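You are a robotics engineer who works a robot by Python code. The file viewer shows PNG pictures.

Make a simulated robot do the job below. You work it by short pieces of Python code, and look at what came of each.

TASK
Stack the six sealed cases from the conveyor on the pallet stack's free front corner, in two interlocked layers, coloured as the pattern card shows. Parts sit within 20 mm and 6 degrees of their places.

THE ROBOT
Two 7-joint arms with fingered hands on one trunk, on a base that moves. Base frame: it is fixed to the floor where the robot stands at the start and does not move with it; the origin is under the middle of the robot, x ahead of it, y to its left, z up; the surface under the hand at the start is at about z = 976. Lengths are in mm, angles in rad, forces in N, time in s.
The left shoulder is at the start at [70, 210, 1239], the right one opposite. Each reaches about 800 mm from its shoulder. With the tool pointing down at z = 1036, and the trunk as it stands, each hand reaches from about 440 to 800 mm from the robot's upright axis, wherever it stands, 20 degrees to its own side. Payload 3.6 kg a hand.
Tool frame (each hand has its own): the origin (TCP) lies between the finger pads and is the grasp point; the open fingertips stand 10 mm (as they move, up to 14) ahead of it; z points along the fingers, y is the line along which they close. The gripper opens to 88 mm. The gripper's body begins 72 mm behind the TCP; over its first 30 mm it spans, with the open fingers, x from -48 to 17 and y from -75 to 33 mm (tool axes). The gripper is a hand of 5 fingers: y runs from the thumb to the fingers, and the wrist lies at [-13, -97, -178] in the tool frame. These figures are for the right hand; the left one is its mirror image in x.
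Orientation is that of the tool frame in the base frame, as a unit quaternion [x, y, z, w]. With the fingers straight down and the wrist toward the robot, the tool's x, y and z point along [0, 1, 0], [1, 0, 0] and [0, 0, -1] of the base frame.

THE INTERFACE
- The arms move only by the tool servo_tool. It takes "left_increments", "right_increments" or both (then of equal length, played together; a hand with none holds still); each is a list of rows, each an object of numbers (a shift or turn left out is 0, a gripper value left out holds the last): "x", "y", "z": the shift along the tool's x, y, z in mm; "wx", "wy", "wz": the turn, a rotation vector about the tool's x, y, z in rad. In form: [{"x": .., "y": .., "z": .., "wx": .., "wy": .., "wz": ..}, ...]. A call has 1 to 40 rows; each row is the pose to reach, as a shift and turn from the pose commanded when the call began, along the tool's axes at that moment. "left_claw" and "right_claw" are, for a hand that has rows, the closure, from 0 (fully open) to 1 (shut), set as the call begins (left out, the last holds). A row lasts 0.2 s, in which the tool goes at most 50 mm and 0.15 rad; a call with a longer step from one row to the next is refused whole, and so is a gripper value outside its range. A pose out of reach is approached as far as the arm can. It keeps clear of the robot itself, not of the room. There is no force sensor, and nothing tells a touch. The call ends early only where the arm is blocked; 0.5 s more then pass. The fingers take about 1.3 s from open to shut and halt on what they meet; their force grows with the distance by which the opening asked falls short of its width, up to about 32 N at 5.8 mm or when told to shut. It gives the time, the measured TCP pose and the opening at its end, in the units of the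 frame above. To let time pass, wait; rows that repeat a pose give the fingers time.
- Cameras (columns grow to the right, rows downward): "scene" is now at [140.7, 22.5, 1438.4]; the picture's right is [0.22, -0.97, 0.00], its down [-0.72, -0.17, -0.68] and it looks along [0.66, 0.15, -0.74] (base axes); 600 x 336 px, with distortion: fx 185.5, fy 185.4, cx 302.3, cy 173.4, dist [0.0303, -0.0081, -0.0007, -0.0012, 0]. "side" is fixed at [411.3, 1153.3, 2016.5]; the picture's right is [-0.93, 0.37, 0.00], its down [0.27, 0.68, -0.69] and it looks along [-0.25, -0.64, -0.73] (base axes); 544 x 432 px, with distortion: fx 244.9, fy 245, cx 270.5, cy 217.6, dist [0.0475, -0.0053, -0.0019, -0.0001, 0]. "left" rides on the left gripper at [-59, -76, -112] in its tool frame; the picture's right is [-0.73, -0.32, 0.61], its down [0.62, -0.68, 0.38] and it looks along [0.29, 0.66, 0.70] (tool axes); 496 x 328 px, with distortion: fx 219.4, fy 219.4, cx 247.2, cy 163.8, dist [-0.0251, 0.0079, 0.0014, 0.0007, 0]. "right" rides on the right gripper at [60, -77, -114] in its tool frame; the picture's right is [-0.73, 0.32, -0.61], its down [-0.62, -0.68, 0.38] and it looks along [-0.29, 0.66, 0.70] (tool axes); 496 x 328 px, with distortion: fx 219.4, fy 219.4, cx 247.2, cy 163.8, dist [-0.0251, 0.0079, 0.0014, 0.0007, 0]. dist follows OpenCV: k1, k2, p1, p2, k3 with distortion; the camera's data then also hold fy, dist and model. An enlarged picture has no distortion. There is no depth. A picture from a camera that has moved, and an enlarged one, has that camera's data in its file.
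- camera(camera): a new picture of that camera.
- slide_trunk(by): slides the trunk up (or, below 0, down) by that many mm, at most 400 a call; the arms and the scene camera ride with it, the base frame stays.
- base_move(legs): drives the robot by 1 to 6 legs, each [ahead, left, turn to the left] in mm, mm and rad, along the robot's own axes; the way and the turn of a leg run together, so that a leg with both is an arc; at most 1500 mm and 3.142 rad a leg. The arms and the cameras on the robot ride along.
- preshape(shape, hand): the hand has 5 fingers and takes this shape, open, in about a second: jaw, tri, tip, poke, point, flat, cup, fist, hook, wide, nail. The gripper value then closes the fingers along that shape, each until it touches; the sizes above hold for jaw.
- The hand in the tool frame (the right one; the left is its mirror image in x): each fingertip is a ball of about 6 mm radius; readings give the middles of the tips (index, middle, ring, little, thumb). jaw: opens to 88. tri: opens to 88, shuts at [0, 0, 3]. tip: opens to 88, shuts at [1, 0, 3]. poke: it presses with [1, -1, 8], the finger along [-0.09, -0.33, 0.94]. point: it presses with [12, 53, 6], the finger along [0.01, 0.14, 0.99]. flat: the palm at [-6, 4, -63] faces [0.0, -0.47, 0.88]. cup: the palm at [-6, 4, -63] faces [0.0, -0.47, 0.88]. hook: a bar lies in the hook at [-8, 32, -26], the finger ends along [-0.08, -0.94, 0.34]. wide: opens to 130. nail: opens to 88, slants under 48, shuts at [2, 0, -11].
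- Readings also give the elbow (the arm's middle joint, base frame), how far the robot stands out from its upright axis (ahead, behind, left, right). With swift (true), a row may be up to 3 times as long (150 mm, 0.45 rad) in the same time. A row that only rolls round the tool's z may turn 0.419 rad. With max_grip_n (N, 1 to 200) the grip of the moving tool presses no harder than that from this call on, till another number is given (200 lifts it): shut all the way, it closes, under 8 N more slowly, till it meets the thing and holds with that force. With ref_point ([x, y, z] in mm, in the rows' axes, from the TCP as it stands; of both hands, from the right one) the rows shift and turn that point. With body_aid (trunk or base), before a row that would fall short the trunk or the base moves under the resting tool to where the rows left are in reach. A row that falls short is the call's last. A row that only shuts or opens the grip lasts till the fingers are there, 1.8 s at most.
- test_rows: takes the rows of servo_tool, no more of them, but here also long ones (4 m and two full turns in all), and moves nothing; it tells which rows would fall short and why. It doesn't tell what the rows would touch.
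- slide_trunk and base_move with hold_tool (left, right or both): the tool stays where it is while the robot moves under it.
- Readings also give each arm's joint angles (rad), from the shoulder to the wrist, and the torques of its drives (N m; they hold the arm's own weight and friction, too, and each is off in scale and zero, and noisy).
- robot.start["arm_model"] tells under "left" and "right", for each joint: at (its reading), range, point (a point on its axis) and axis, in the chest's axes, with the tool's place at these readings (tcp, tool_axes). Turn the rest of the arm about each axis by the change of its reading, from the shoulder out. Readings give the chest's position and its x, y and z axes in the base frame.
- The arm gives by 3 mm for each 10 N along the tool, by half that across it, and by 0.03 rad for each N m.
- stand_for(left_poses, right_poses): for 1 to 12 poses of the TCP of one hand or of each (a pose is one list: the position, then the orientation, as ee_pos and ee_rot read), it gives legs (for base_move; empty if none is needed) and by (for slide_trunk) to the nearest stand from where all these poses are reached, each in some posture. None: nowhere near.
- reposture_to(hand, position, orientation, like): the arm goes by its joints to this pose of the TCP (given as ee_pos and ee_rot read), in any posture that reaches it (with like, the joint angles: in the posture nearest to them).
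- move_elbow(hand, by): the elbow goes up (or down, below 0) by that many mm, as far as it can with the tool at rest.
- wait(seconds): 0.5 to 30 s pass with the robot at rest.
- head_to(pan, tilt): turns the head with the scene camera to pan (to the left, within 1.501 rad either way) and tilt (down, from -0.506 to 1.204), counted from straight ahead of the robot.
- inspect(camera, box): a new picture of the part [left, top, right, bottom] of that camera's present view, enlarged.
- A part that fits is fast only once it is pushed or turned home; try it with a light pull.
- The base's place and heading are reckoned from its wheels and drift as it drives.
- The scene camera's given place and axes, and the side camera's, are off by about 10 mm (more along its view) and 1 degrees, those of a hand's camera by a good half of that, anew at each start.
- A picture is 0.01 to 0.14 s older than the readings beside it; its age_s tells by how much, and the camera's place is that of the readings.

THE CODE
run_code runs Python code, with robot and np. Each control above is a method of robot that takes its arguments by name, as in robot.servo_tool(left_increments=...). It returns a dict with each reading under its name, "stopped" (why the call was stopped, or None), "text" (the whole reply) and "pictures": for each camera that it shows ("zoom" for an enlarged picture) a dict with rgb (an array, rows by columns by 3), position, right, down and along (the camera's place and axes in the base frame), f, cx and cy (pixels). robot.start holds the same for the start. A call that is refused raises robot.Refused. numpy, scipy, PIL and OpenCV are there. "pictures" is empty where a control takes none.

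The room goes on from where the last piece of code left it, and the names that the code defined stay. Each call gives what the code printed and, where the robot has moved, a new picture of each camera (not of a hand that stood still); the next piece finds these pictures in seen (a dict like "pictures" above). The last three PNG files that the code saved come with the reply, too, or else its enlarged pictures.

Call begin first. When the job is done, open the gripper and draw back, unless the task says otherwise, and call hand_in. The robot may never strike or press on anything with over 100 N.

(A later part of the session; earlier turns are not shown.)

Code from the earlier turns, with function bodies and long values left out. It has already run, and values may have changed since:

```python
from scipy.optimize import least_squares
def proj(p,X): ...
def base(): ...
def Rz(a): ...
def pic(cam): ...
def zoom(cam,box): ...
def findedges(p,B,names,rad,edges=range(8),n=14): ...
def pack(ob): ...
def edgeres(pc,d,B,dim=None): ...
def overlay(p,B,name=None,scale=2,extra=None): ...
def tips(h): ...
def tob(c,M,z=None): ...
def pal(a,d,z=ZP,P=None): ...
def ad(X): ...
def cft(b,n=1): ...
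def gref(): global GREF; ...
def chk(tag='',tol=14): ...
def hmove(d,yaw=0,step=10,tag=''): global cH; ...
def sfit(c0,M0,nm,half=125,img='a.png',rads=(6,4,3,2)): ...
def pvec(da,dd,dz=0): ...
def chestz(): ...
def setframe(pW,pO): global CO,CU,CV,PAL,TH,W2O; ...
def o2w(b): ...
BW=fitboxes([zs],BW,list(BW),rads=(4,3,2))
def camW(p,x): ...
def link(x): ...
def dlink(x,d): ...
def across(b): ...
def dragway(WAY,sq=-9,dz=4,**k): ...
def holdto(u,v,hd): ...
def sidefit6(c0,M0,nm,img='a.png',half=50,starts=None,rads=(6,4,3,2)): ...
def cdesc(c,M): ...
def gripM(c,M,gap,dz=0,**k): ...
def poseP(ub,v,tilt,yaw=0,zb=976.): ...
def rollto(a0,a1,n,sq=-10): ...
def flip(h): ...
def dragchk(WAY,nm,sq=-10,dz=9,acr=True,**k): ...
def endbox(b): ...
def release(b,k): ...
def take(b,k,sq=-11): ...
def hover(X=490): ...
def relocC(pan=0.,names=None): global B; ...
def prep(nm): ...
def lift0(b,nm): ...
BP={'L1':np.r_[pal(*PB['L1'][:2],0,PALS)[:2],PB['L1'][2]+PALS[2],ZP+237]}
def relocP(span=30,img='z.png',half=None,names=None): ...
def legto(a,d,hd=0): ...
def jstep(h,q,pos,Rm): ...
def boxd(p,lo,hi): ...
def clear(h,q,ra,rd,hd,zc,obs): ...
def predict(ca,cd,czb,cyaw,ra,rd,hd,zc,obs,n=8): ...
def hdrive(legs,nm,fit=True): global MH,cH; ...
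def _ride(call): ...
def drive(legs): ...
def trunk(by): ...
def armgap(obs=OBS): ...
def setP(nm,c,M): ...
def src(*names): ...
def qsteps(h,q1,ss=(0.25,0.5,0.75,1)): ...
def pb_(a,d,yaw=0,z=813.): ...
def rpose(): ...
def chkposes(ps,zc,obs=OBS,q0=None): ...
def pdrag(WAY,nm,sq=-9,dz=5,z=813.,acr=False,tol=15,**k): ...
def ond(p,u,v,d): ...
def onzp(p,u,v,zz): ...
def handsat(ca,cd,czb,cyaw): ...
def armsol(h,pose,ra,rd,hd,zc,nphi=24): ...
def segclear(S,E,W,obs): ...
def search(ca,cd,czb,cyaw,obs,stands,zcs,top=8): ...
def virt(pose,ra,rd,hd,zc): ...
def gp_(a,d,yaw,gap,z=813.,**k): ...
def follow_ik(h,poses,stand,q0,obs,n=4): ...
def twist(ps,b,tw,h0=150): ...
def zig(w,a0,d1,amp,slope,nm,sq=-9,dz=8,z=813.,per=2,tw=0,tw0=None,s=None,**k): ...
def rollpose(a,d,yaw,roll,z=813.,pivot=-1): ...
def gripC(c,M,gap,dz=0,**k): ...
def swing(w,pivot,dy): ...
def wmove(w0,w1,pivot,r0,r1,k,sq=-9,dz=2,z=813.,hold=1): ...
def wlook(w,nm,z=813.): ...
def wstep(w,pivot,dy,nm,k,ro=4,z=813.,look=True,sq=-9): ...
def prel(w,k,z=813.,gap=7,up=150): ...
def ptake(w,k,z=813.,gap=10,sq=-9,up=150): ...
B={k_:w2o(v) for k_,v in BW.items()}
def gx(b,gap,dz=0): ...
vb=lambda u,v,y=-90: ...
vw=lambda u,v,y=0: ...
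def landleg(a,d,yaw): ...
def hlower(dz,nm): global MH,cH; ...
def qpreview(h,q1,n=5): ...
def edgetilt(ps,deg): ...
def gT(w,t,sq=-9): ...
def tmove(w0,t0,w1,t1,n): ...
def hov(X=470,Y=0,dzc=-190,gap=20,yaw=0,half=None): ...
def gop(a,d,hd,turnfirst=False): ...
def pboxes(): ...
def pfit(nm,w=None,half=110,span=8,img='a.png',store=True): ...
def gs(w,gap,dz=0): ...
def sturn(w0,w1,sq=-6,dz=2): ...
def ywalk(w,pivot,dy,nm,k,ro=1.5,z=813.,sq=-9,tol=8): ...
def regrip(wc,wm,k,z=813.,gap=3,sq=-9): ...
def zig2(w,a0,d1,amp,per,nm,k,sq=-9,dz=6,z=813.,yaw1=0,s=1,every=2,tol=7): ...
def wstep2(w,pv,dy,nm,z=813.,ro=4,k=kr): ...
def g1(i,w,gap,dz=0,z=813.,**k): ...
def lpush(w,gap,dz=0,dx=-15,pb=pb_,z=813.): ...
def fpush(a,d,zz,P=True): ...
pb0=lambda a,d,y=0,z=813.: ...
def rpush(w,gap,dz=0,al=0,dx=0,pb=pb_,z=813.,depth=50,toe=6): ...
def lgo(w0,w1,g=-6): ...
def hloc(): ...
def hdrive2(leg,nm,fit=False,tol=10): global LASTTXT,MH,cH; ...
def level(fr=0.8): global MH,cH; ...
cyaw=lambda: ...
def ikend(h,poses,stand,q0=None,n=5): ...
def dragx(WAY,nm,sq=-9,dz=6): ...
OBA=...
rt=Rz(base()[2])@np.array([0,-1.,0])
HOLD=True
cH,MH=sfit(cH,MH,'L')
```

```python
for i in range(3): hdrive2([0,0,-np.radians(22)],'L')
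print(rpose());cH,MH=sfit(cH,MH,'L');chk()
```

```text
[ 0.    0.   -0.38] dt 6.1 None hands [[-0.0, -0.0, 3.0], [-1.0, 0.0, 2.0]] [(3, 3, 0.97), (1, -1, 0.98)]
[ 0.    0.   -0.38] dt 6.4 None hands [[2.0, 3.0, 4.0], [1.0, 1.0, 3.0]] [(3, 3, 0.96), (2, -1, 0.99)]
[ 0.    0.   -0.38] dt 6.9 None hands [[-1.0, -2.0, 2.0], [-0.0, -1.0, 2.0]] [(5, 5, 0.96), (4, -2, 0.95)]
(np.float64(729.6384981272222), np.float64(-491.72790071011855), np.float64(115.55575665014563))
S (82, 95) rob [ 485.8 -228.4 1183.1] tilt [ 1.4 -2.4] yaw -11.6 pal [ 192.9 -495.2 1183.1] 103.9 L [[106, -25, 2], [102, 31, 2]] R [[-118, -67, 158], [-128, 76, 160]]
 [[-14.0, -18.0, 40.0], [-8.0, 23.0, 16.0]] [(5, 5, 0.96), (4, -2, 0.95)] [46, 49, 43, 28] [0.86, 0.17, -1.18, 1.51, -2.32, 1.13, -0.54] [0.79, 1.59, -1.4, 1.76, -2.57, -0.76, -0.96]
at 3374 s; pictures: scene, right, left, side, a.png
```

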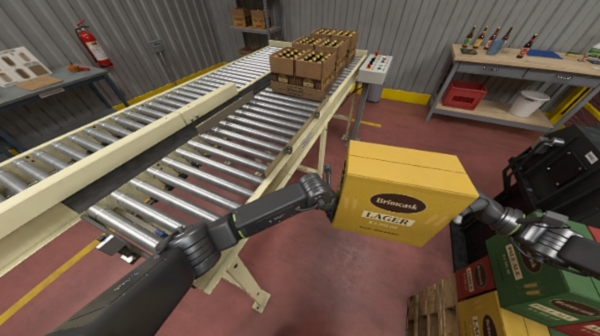

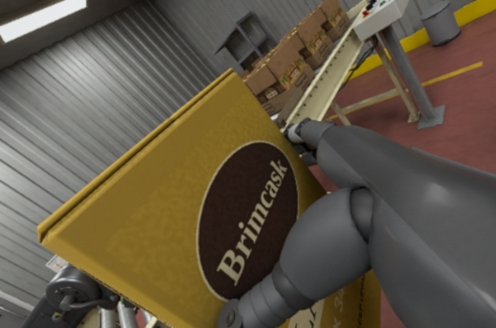

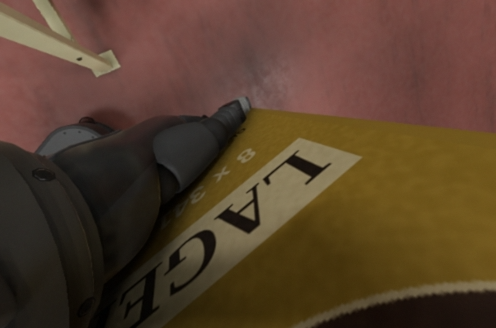

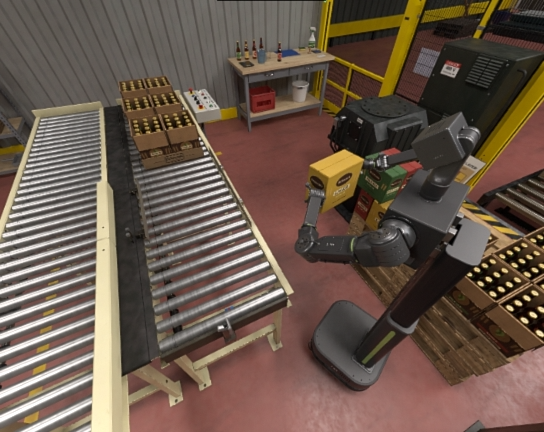

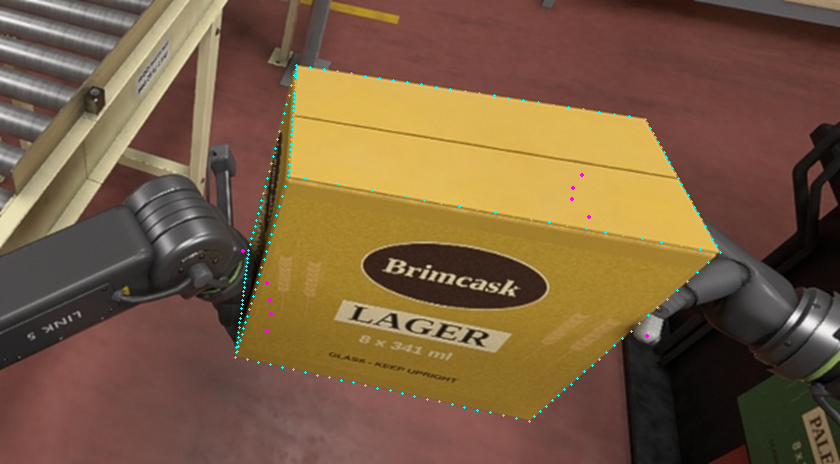

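```python
for i in range(2): hdrive2([0,0,-np.radians(23)],'L')
print(rpose());cH,MH=sfit(cH,MH,'L');chk()
relocP(span=40,half=110);print(rpose(),ad(cH),cyaw(),landleg(335,47,57))
```

```text
[ 0.   0.  -0.4] dt 6.2 None hands [[-2.0, -0.0, 1.0], [-0.0, -0.0, 5.0]] [(5, 5, 0.93), (4, -2, 0.93)]
[ 0.   0.  -0.4] dt 6.2 None hands [[2.0, -0.0, 3.0], [-0.0, 1.0, 2.0]] [(7, 6, 0.93), (5, -2, 0.97)]
(np.float64(732.2109197110453), np.float64(-490.69221388724156), np.float64(70.63586551188905))
S (81, 94) rob [ 487.  -230.1 1187.8] tilt [ 1.1 -2.6] yaw -12.2 pal [ 349.1 -112.1 1187.8] 58.5 L [[103, -24, 0], [100, 32, 0]] R [[-118, -66, 160], [-130, 76, 161]]
 [[-14.0, -18.0, 40.0], [-8.0, 23.0, 16.0]] [(7, 6, 0.93), (5, -2, 0.97)] [46, 49, 43, 28] [0.87, 0.17, -1.18, 1.52, -2.31, 1.14, -0.54] [0.8, 1.6, -1.4, 1.77, -2.58, -0.75, -0.95]
reloc (15, 35) [-15.9 -33.2   9.2]
(np.float64(703.9235082484473), np.float64(-514.2838872235029), np.float64(65.3553789651271)) [ 357.27 -102.04 1187.79] 53.19395169818038 (array([  68.19, -159.01]), np.float64(0.06642807435669162), array([ 708.25, -341.32]), np.float64(69.16142726694669))
at 3386 s; pictures: scene, right, left, side, a.png, z.png
```

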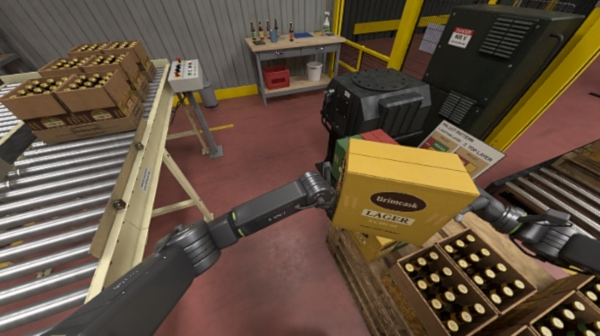

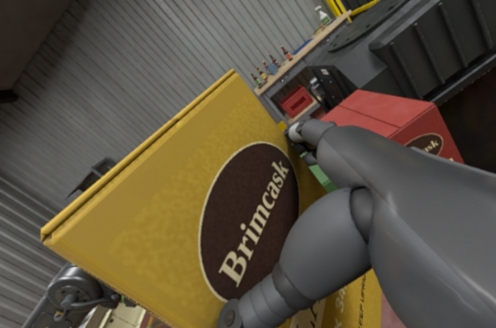

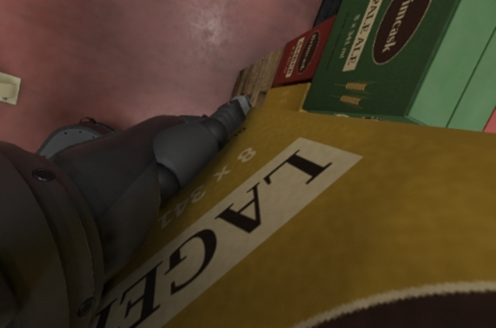

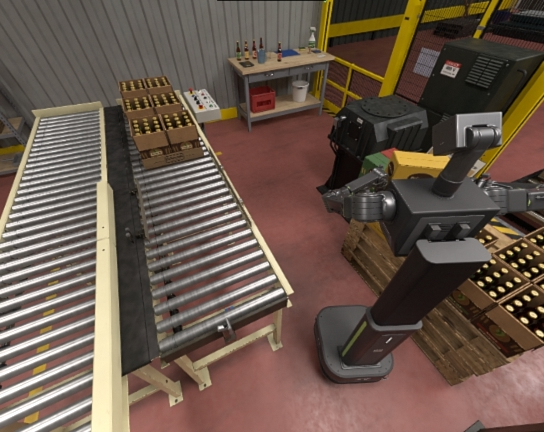

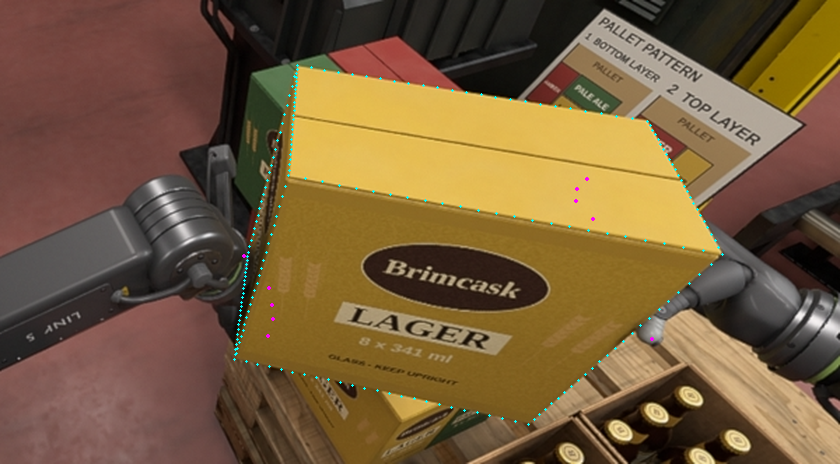

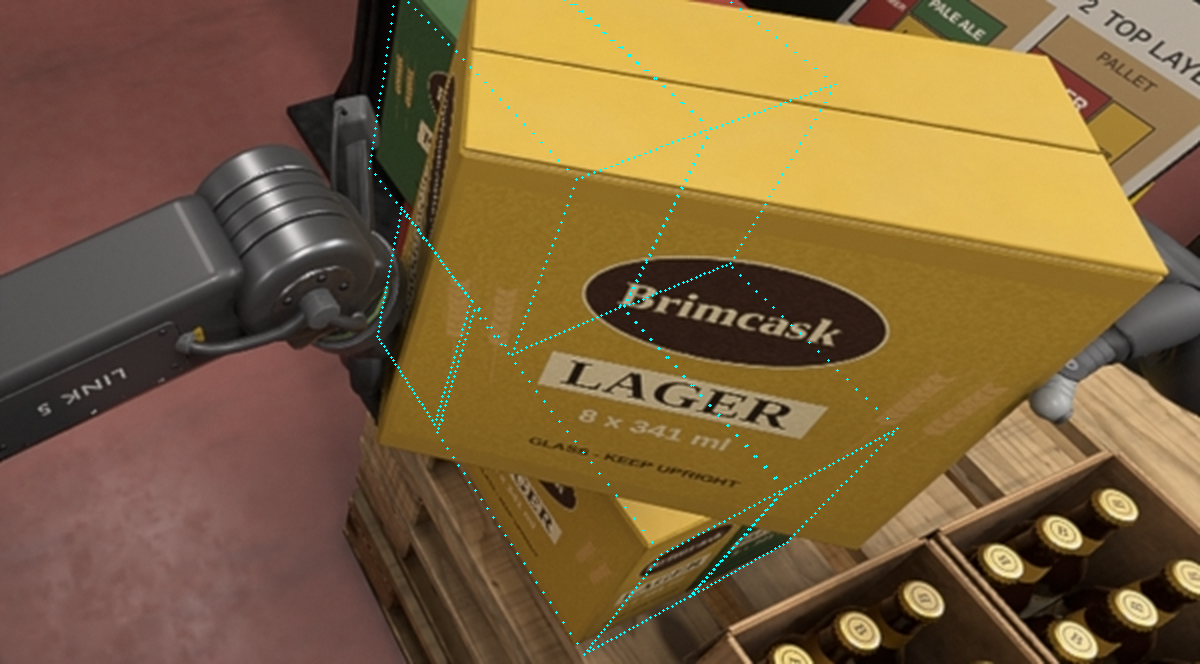

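```python
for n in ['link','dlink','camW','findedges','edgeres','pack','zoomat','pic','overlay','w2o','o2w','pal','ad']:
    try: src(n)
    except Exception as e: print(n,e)
print(W2O,base())
```

```text
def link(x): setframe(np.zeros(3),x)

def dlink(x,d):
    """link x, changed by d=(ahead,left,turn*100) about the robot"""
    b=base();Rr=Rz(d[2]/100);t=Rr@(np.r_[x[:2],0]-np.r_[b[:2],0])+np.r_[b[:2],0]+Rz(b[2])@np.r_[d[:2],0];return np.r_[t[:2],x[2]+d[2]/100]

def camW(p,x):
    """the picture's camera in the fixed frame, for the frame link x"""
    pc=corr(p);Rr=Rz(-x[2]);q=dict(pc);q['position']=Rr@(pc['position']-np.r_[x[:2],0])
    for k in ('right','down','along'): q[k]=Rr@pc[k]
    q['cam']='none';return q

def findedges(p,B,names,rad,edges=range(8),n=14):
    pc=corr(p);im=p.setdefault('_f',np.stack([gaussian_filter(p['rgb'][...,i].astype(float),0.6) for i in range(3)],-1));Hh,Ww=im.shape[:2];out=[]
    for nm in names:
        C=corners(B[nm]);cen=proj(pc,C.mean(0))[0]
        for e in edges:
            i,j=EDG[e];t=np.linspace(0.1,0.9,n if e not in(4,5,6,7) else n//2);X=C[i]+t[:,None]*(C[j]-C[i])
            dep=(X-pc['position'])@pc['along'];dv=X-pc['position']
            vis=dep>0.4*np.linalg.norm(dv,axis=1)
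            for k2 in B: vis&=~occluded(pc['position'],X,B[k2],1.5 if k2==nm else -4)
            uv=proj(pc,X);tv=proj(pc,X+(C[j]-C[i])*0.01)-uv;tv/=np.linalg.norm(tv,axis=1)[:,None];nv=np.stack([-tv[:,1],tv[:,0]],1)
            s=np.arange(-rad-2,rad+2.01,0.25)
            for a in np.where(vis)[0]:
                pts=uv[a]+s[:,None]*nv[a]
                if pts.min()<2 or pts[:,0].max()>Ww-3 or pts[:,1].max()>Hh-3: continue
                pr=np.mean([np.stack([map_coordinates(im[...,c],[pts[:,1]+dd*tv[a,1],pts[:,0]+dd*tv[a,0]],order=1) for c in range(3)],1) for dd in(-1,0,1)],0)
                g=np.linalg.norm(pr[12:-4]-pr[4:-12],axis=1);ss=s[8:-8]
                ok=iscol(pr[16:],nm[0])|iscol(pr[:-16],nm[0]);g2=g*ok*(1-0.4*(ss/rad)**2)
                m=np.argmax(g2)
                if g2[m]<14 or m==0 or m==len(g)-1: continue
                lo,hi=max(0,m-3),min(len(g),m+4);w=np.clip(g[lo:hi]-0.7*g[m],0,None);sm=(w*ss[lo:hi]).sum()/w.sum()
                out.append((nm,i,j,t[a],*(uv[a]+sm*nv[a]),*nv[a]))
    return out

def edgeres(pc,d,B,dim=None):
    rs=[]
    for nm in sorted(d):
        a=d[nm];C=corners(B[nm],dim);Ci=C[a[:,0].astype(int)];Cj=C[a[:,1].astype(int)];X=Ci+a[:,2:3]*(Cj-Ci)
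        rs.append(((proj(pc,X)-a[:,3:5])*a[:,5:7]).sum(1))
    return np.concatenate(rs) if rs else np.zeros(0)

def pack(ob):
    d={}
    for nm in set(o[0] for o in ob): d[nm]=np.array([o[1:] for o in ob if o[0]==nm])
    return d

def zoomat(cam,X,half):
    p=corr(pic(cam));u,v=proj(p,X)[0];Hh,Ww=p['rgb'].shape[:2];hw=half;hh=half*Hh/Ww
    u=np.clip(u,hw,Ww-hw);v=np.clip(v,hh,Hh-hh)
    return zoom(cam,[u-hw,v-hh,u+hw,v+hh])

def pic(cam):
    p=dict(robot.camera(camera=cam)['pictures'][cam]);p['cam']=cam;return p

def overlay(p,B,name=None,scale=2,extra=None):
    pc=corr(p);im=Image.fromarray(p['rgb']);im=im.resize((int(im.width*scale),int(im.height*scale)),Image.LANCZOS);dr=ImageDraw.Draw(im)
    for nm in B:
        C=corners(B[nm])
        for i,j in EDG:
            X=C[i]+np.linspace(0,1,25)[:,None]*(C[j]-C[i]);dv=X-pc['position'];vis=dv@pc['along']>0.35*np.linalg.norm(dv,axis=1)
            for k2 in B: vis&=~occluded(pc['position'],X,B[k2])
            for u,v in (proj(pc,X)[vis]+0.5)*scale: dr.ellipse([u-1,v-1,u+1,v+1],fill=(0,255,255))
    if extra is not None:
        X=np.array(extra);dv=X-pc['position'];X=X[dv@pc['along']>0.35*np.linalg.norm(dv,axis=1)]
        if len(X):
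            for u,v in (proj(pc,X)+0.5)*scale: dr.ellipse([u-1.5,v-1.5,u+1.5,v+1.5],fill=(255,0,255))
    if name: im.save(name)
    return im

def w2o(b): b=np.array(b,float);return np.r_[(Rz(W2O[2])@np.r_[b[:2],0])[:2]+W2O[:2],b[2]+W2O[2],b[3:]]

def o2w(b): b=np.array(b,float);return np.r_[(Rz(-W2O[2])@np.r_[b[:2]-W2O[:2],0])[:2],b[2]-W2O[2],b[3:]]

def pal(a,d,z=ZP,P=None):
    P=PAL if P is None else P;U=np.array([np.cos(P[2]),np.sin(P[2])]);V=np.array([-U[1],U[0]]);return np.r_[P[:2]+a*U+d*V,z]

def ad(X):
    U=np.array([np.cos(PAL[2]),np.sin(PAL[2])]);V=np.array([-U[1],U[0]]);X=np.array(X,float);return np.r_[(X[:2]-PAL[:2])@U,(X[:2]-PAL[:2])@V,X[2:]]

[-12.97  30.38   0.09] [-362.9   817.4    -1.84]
at 3386 s; pictures: none, as the robot has not moved
```

```python
Wn=W2O.copy();x0=least_squares(lambda x:(dlink(x,[-15.9,-33.2,9.2])-Wn)*[1,1,500],Wn).x;link(x0);print(W2O,rpose(),ad(cH),cyaw())
def views():
    zs=zoom('scene',[300,110,480,290]);zs['rs']=1.6
    return [zs,pic('left'),pic('right')]
def showv(V,x=None):
    x=W2O if x is None else x;Bo=dict(BP);Bo['Xheld']=o2w(tob(cH,MH))
    for p,n in zip(V,'abc'): overlay(camW(p,x),Bo,n+'.png',1000/p['rgb'].shape[1])
V=views();showv(V)
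```

```text
[-61.42 -25.15  -0.  ] (np.float64(732.219230313181), np.float64(-490.7381421124357), np.float64(70.62659068033065)) [ 349.16 -112.09 1187.79] 58.465163413383976
at 3386 s; pictures: a.png, b.png, c.png
```

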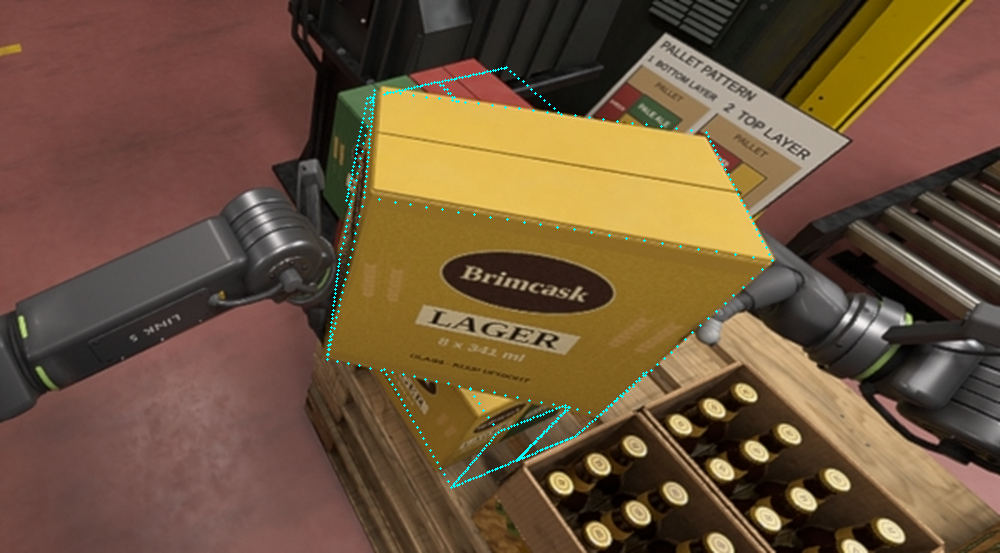

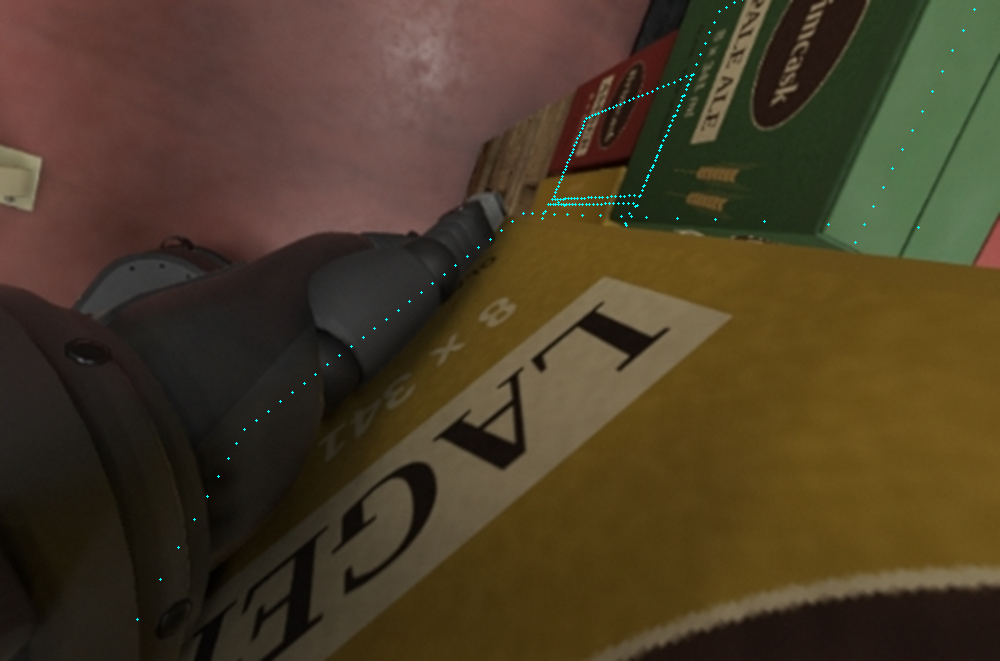

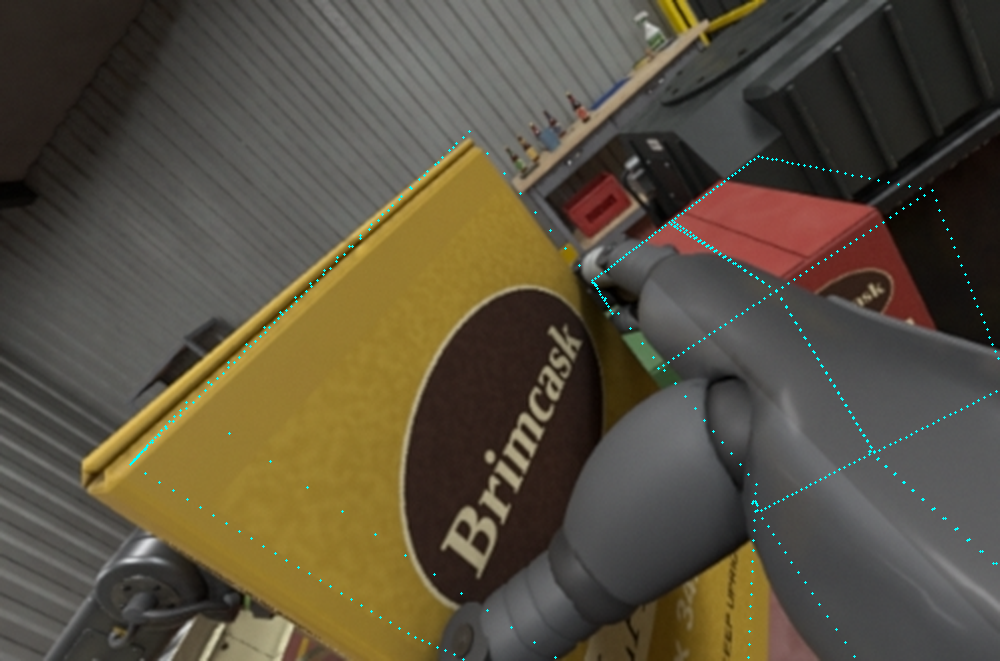

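```python
sc=1000/V[0]['rgb'].shape[1]
pts=[((338,93),(-62,4.5,1046)),((475,58),(-60,264,1046)),((410,75),(-61,133.5,1046)),((482,420),(395.8,4.6,809)),((445,465),(395.8,4.6,572))]
XW=np.array([np.r_[o2w(np.r_[pal(a,d)[:2],0])[:2],z] for _,(a,d,z) in pts]);UV=np.array([p for p,_ in pts])/sc-0.5
s=least_squares(lambda v:(proj(camW(V[0],dlink(W2O,v)),XW)-UV).ravel(),np.zeros(3));print(s.x,s.fun.round(1))
def mreloc(V,dd,rads=(7,5,3,2),wts=(1,0.6,0.6),apply=True):
    names=list(BP);dd=np.array(dd,float)
    for p in V: findedges(p,{},[],1)
    for rad in rads:
        x=dlink(W2O,dd);Bo=dict(BP)
        if HOLD:
            hb=tob(cH,MH);Bo['Xheld']=np.r_[(Rz(-x[2])@np.r_[hb[:2]-x[:2],0])[:2],hb[2]-x[2],hb[3]]
        ds=[pack(findedges(camW(p,x),Bo,names,rad*p.get('rs',1),range(12),n=14)) for p in V]
        f=lambda v:[w*edgeres(camW(p,dlink(W2O,v)),d,BP) for p,d,w in zip(V,ds,wts)]
        dd=least_squares(lambda v:np.r_[np.concatenate(f(v)),0.005*v],dd,loss='cauchy',f_scale=max(0.5,rad/4),max_nfev=15).x
    print('mreloc',dd.round(1),[(int((np.abs(r)<1).sum()),len(r)) for r in f(dd)])
    if apply: link(dlink(W2O,dd))
    return dd
dd=mreloc(V,s.x);showv(V);print(rpose(),ad(cH),cyaw(),landleg(335,47,57))
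```

```text
[  1.81 -22.34   6.83] [ 1.7  0.1 -0.8 -0.  -0.5  0.   1.5 -3.6 -2.2  4.1]
mreloc [  2.3 -10.6   5.9] [(76, 84), (37, 40), (3, 5)]
(np.float64(730.2801663617659), np.float64(-501.42623239112044), np.float64(67.22731064686135)) [ 370.35 -100.73 1187.79] 55.065883379914624 (array([  82.28, -139.1 ]), np.float64(0.03375670313803525), array([ 708.25, -341.32]), np.float64(69.1614272669468))
at 3386 s; pictures: a.png, b.png, c.png
```

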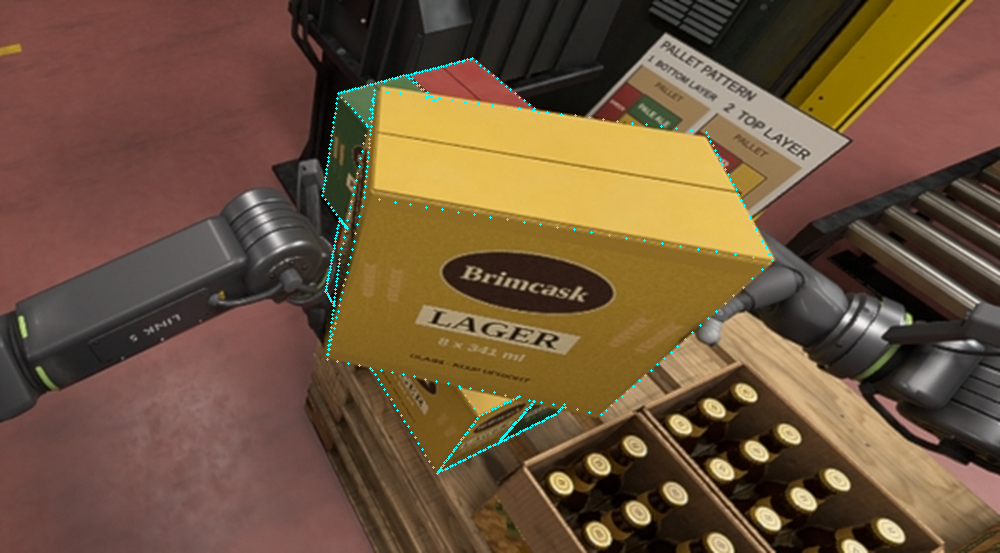

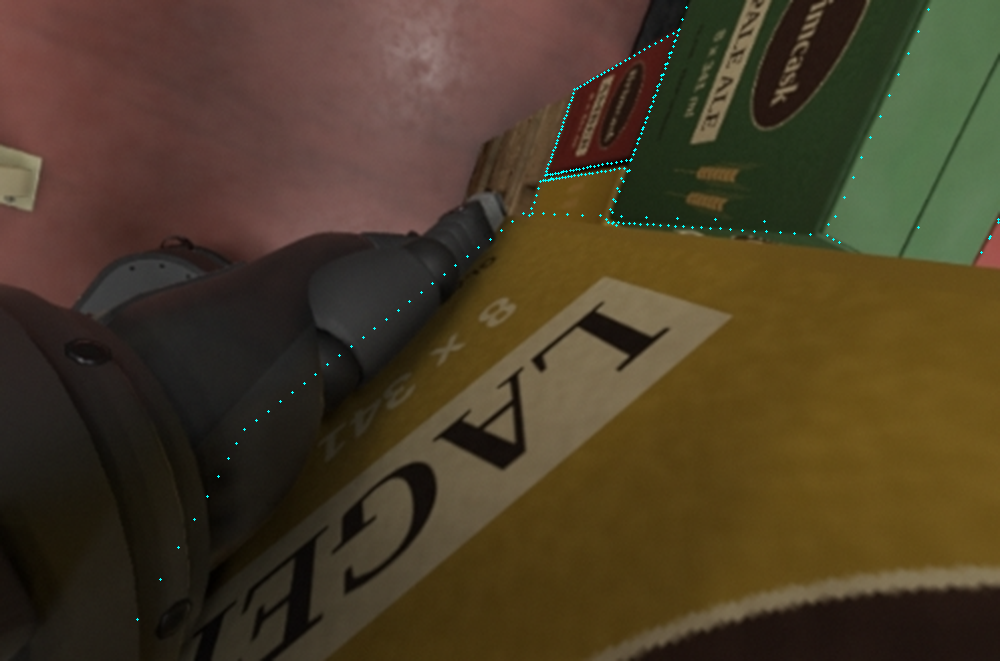

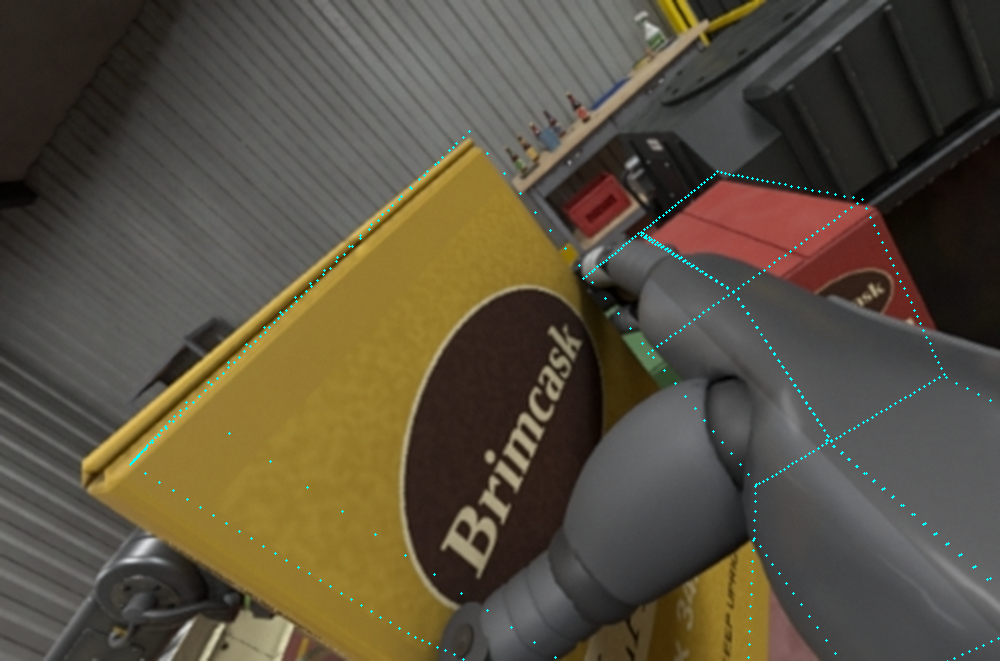

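```python
dd_,th_,_,_=landleg(338,44,57)
dd_=Rz(-th_/2)[:2,:2]@dd_
hdrive2([dd_[0],dd_[1],th_],'L')
cH,MH=sfit(cH,MH,'L',img='z.png');chk()
V=views();mreloc(V,[0,0,0]);showv(V);print(rpose(),ad(cH),cyaw(),armgap(OBA))
```

```text
[  76.02 -138.8     0.03] dt 6.9 None hands [[-1.0, 0.0, 1.0], [-0.0, -1.0, 2.0]] [(6, 6, 0.93), (5, -3, 0.97)]
S (80, 95) rob [ 484.5 -230.1 1189.5] tilt [ 1.2 -2.6] yaw -11.9 pal [ 338.5   46.1 1189.5] 57.1 L [[104, -23, 0], [100, 33, -1]] R [[-120, -66, 161], [-130, 76, 161]]
 [[-14.0, -18.0, 40.0], [-8.0, 23.0, 16.0]] [(6, 6, 0.93), (5, -3, 0.97)] [46, 49, 43, 28] [0.87, 0.17, -1.18, 1.52, -2.31, 1.14, -0.53] [0.8, 1.61, -1.39, 1.78, -2.58, -0.75, -0.94]
mreloc [ 0.5  3.5 -0.2] [(123, 129), (34, 36), (0, 0)]
(np.float64(710.1202259184976), np.float64(-339.1925739943432), np.float64(69.10871675033411)) [ 339.48   48.56 1189.5 ] 57.20723047340846 [{'open': 434, 'top': 223, 'stack': 409, 'ped': 661}, {'open': 362, 'top': 376, 'stack': 409, 'ped': 780}]
at 3393 s; pictures: scene, right, left, side, a.png, b.png, c.png
```

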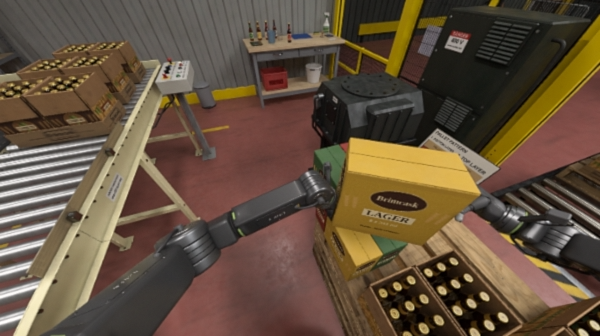

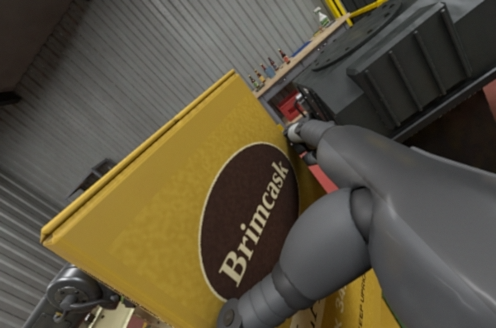

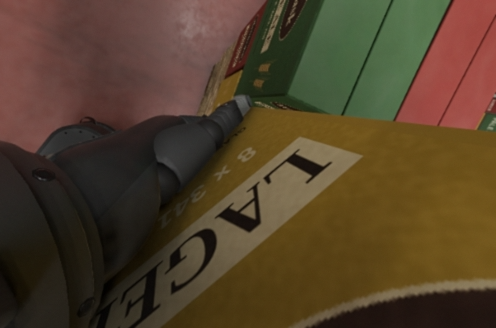

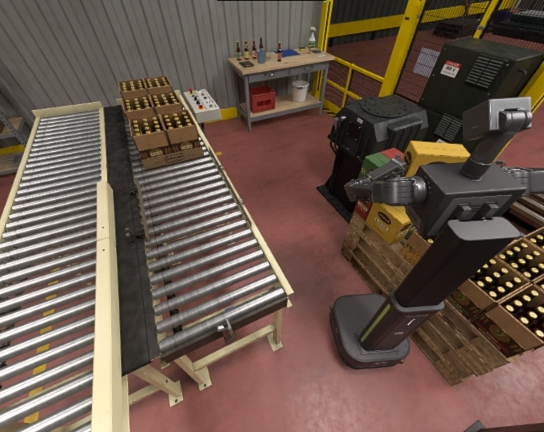

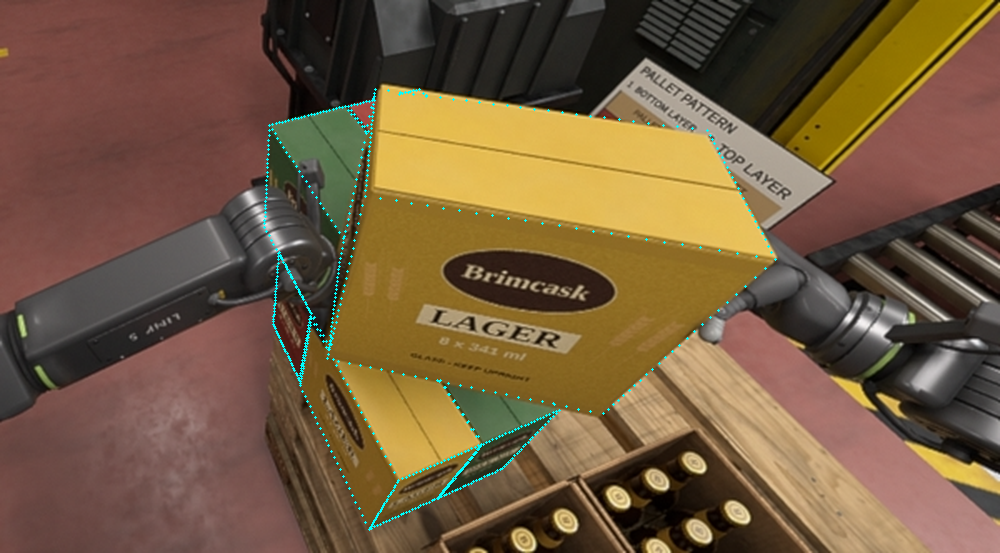

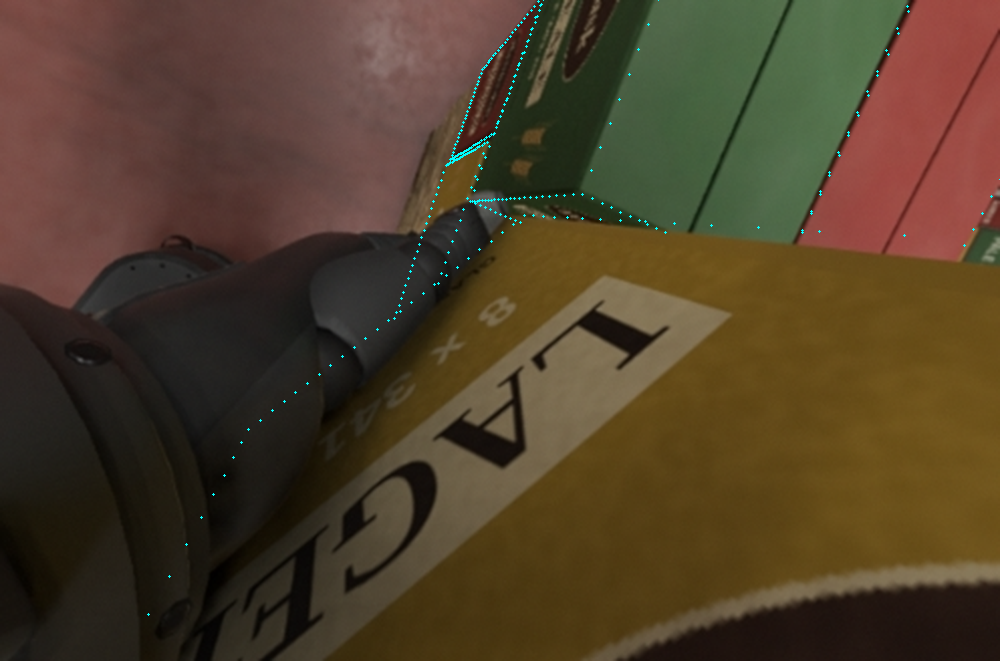

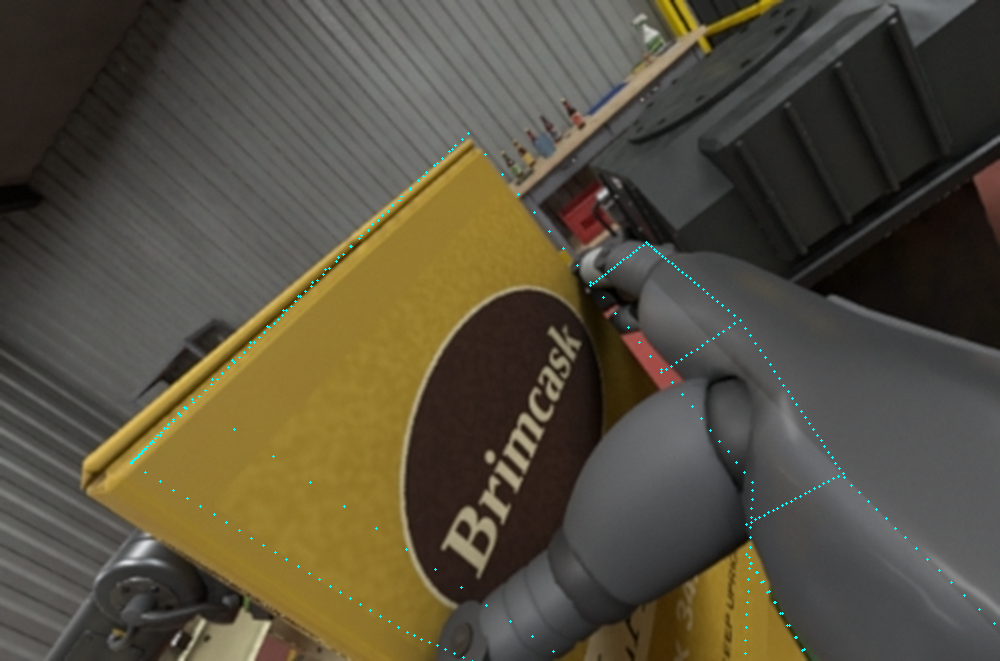

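```python
def rep():
    C=np.array([ad(cH+MH@[x,y,z]) for z in (-118.5,118.5) for x in (-128,128) for y in (-64,64)]).round(0)
    print('corners',C.tolist());print('L tips',np.array([ad(t) for t in tips('left')]).round(0).tolist());print('R tips',np.array([ad(t) for t in tips('right')]).round(0).tolist())
    print('cams',ad(pic('left')['position']).round(0),ad(pic('right')['position']).round(0))
rep()
hlower(-110,'L');hlower(-90,'L');rep()
```

```text
corners [[355.0, 185.0, 1064.0], [463.0, 116.0, 1068.0], [217.0, -30.0, 1074.0], [325.0, -99.0, 1078.0], [354.0, 197.0, 1301.0], [462.0, 127.0, 1305.0], [216.0, -19.0, 1311.0], [324.0, -88.0, 1315.0]]
L tips [[264.0, -32.0, 1074.0], [279.0, -35.0, 1066.0], [294.0, -43.0, 1067.0], [313.0, -59.0, 1075.0], [223.0, -42.0, 1083.0]]
R tips [[348.0, 186.0, 1239.0], [349.0, 187.0, 1225.0], [351.0, 191.0, 1212.0], [365.0, 206.0, 1197.0], [473.0, 119.0, 1230.0]]
cams [ 236.  -73. 1221.] [ 527.  196. 1297.]
-110 [[-14.0, -18.0, 40.0], [-8.0, 23.0, 17.0]] [(7, 7, 0.92), (6, -2, 0.96)] [46, 49, 43, 28] [0.87, 0.17, -1.17, 1.52, -2.31, 1.15, -0.53] [0.79, 1.61, -1.38, 1.78, -2.58, -0.75, -0.94]
S (85, 95) rob [ 484.  -229.7 1079.9] tilt [ 1.1 -2.9] yaw -11.9 pal [ 339.9   48.2 1079.9] 57.2 L [[103, -23, 0], [99, 33, -1]] R [[-119, -66, 160], [-130, 75, 161]]
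[{'open': 343, 'top': 159, 'stack': 309, 'ped': 642}, {'open': 252, 'top': 341, 'stack': 311, 'ped': 765}]
-90 [[-14.0, -18.0, 40.0], [-8.0, 23.0, 16.0]] [(7, 7, 0.92), (5, -2, 0.96)] [46, 49, 43, 29] [0.87, 0.17, -1.18, 1.52, -2.31, 1.14, -0.54] [0.78, 1.61, -1.37, 1.78, -2.58, -0.75, -0.94]
S (79, 94) rob [ 483.6 -229.3  989.5] tilt [ 1.1 -2.8] yaw -12.0 pal [340.1  47.6 989.5] 57.1 L [[104, -23, 0], [101, 31, -1]] R [[-119, -66, 160], [-130, 76, 162]]
[{'open': 273, 'top': 139, 'stack': 229, 'ped': 639}, {'open': 162, 'top': 334, 'stack': 237, 'ped': 764}]
corners [[356.0, 183.0, 864.0], [463.0, 114.0, 867.0], [217.0, -31.0, 875.0], [324.0, -101.0, 879.0], [356.0, 196.0, 1100.0], [463.0, 126.0, 1104.0], [217.0, -19.0, 1112.0], [324.0, -88.0, 1115.0]]
L tips [[265.0, -33.0, 875.0], [279.0, -36.0, 867.0], [294.0, -43.0, 868.0], [312.0, -60.0, 875.0], [224.0, -42.0, 884.0]]
R tips [[350.0, 185.0, 1038.0], [349.0, 185.0, 1024.0], [352.0, 190.0, 1011.0], [366.0, 204.0, 996.0], [474.0, 118.0, 1029.0]]
cams [ 238.  -75. 1021.] [ 527.  194. 1098.]
at 3399 s; pictures: scene, right, left, side, a.png
```

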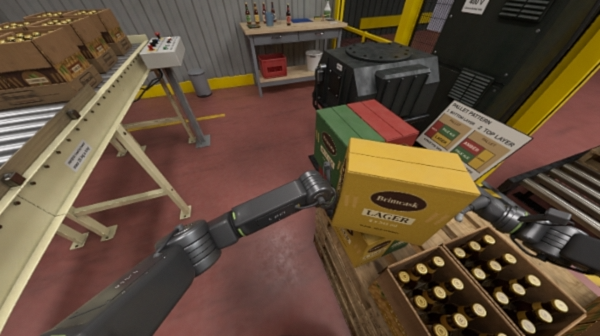

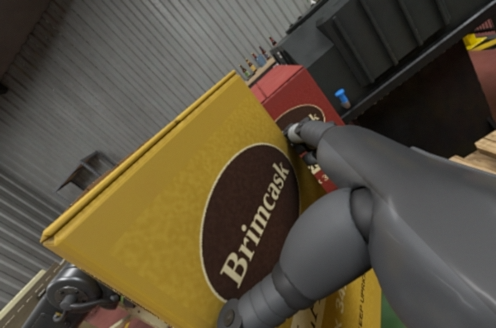

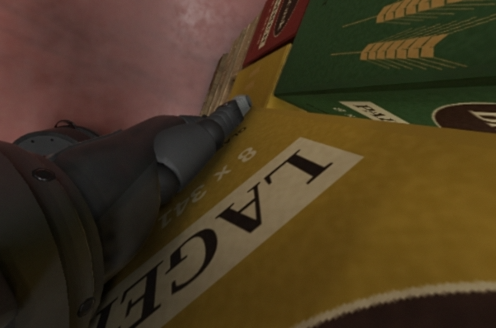

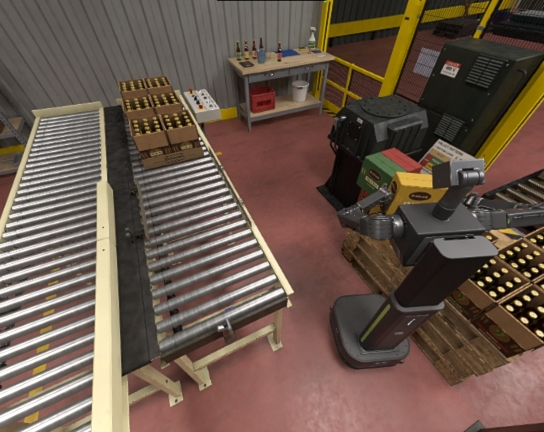

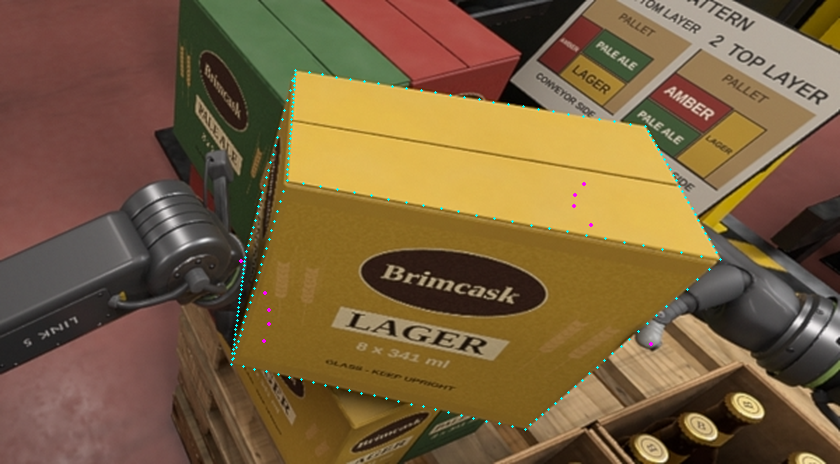

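```python
level(0.8);cH,MH=sfit(cH,MH,'L')
V=views();mreloc(V,[0,0,0]);p=ad(cH);print(p)
hmove(pvec(324-p[0],60-p[1]) if False else (pal(324,60)-pal(p[0],p[1])),tag='shift');cH,MH=sfit(cH,MH,'L');rep()
hlower(942-cH[2],'L');rep()
```

```text
level [[-13.0, -18.0, 43.0], [-8.0, 26.0, 14.0]] [(8, 8, 0.91), (6, -2, 0.96)] [46, 49, 43, 29] [0.88, 0.2, -1.22, 1.53, -2.3, 1.05, -0.52] [0.78, 1.62, -1.37, 1.81, -2.58, -0.72, -0.99]
S (74, 99) rob [ 481.6 -224.5  984.5] tilt [ 0.2 -0.5] yaw -12.0 pal [340.2  42.4 984.5] 57.1 L [[104, -22, 0], [101, 32, 0]] R [[-120, -66, 161], [-131, 75, 163]]
mreloc [-0.1 -1.3  0.1] [(69, 97), (23, 23), (10, 19)]
[340.23  41.72 984.55]
shift [[-13.0, -19.0, 39.0], [-11.0, 26.0, 17.0]] [(8, 8, 0.92), (6, -4, 0.96)] [45, 49, 43, 30] [0.91, 0.14, -1.22, 1.4, -2.26, 1.02, -0.58] [0.8, 1.56, -1.34, 1.71, -2.65, -0.73, -0.89]
S (79, 99) rob [ 504.1 -236.1  983.4] tilt [ 0.5 -0.5] yaw -12.2 pal [323.4  60.5 983.4] 56.9 L [[105, -20, 3], [101, 31, 1]] R [[-119, -66, 161], [-131, 75, 162]]
corners [[340.0, 201.0, 863.0], [448.0, 131.0, 865.0], [200.0, -13.0, 865.0], [308.0, -83.0, 866.0], [339.0, 204.0, 1100.0], [446.0, 134.0, 1102.0], [199.0, -10.0, 1102.0], [306.0, -80.0, 1103.0]]
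L tips [[250.0, -18.0, 869.0], [263.0, -19.0, 860.0], [278.0, -27.0, 861.0], [295.0, -43.0, 867.0], [207.0, -26.0, 878.0]]
R tips [[334.0, 196.0, 1039.0], [333.0, 197.0, 1025.0], [335.0, 203.0, 1012.0], [349.0, 217.0, 997.0], [458.0, 129.0, 1027.0]]
cams [ 220.  -64. 1011.] [ 511.  203. 1099.]
-41.36348344145108 [[-13.0, -19.0, 39.0], [-11.0, 26.0, 17.0]] [(8, 8, 0.89), (7, -4, 0.95)] [45, 49, 43, 29] [0.92, 0.14, -1.22, 1.4, -2.25, 1.02, -0.57] [0.8, 1.56, -1.34, 1.7, -2.65, -0.74, -0.89]
S (79, 98) rob [ 504.2 -235.4  942.3] tilt [ 0.3 -0.7] yaw -12.0 pal [323.1  59.9 942.3] 57.1 L [[103, -22, 2], [100, 31, 0]] R [[-119, -67, 162], [-129, 75, 163]]
[{'open': 243, 'top': 122, 'stack': 181, 'ped': 620}, {'open': 123, 'top': 317, 'stack': 198, 'ped': 747}]
corners [[339.0, 201.0, 822.0], [446.0, 131.0, 823.0], [200.0, -14.0, 825.0], [307.0, -84.0, 826.0], [339.0, 204.0, 1059.0], [446.0, 134.0, 1060.0], [200.0, -11.0, 1062.0], [307.0, -81.0, 1063.0]]
L tips [[248.0, -16.0, 827.0], [263.0, -19.0, 818.0], [278.0, -26.0, 818.0], [295.0, -42.0, 825.0], [208.0, -27.0, 835.0]]
R tips [[333.0, 195.0, 998.0], [332.0, 196.0, 984.0], [334.0, 202.0, 971.0], [348.0, 216.0, 956.0], [456.0, 128.0, 986.0]]
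cams [220. -63. 970.] [ 511.  203. 1057.]
at 3404 s; pictures: scene, right, left, side, a.png
```

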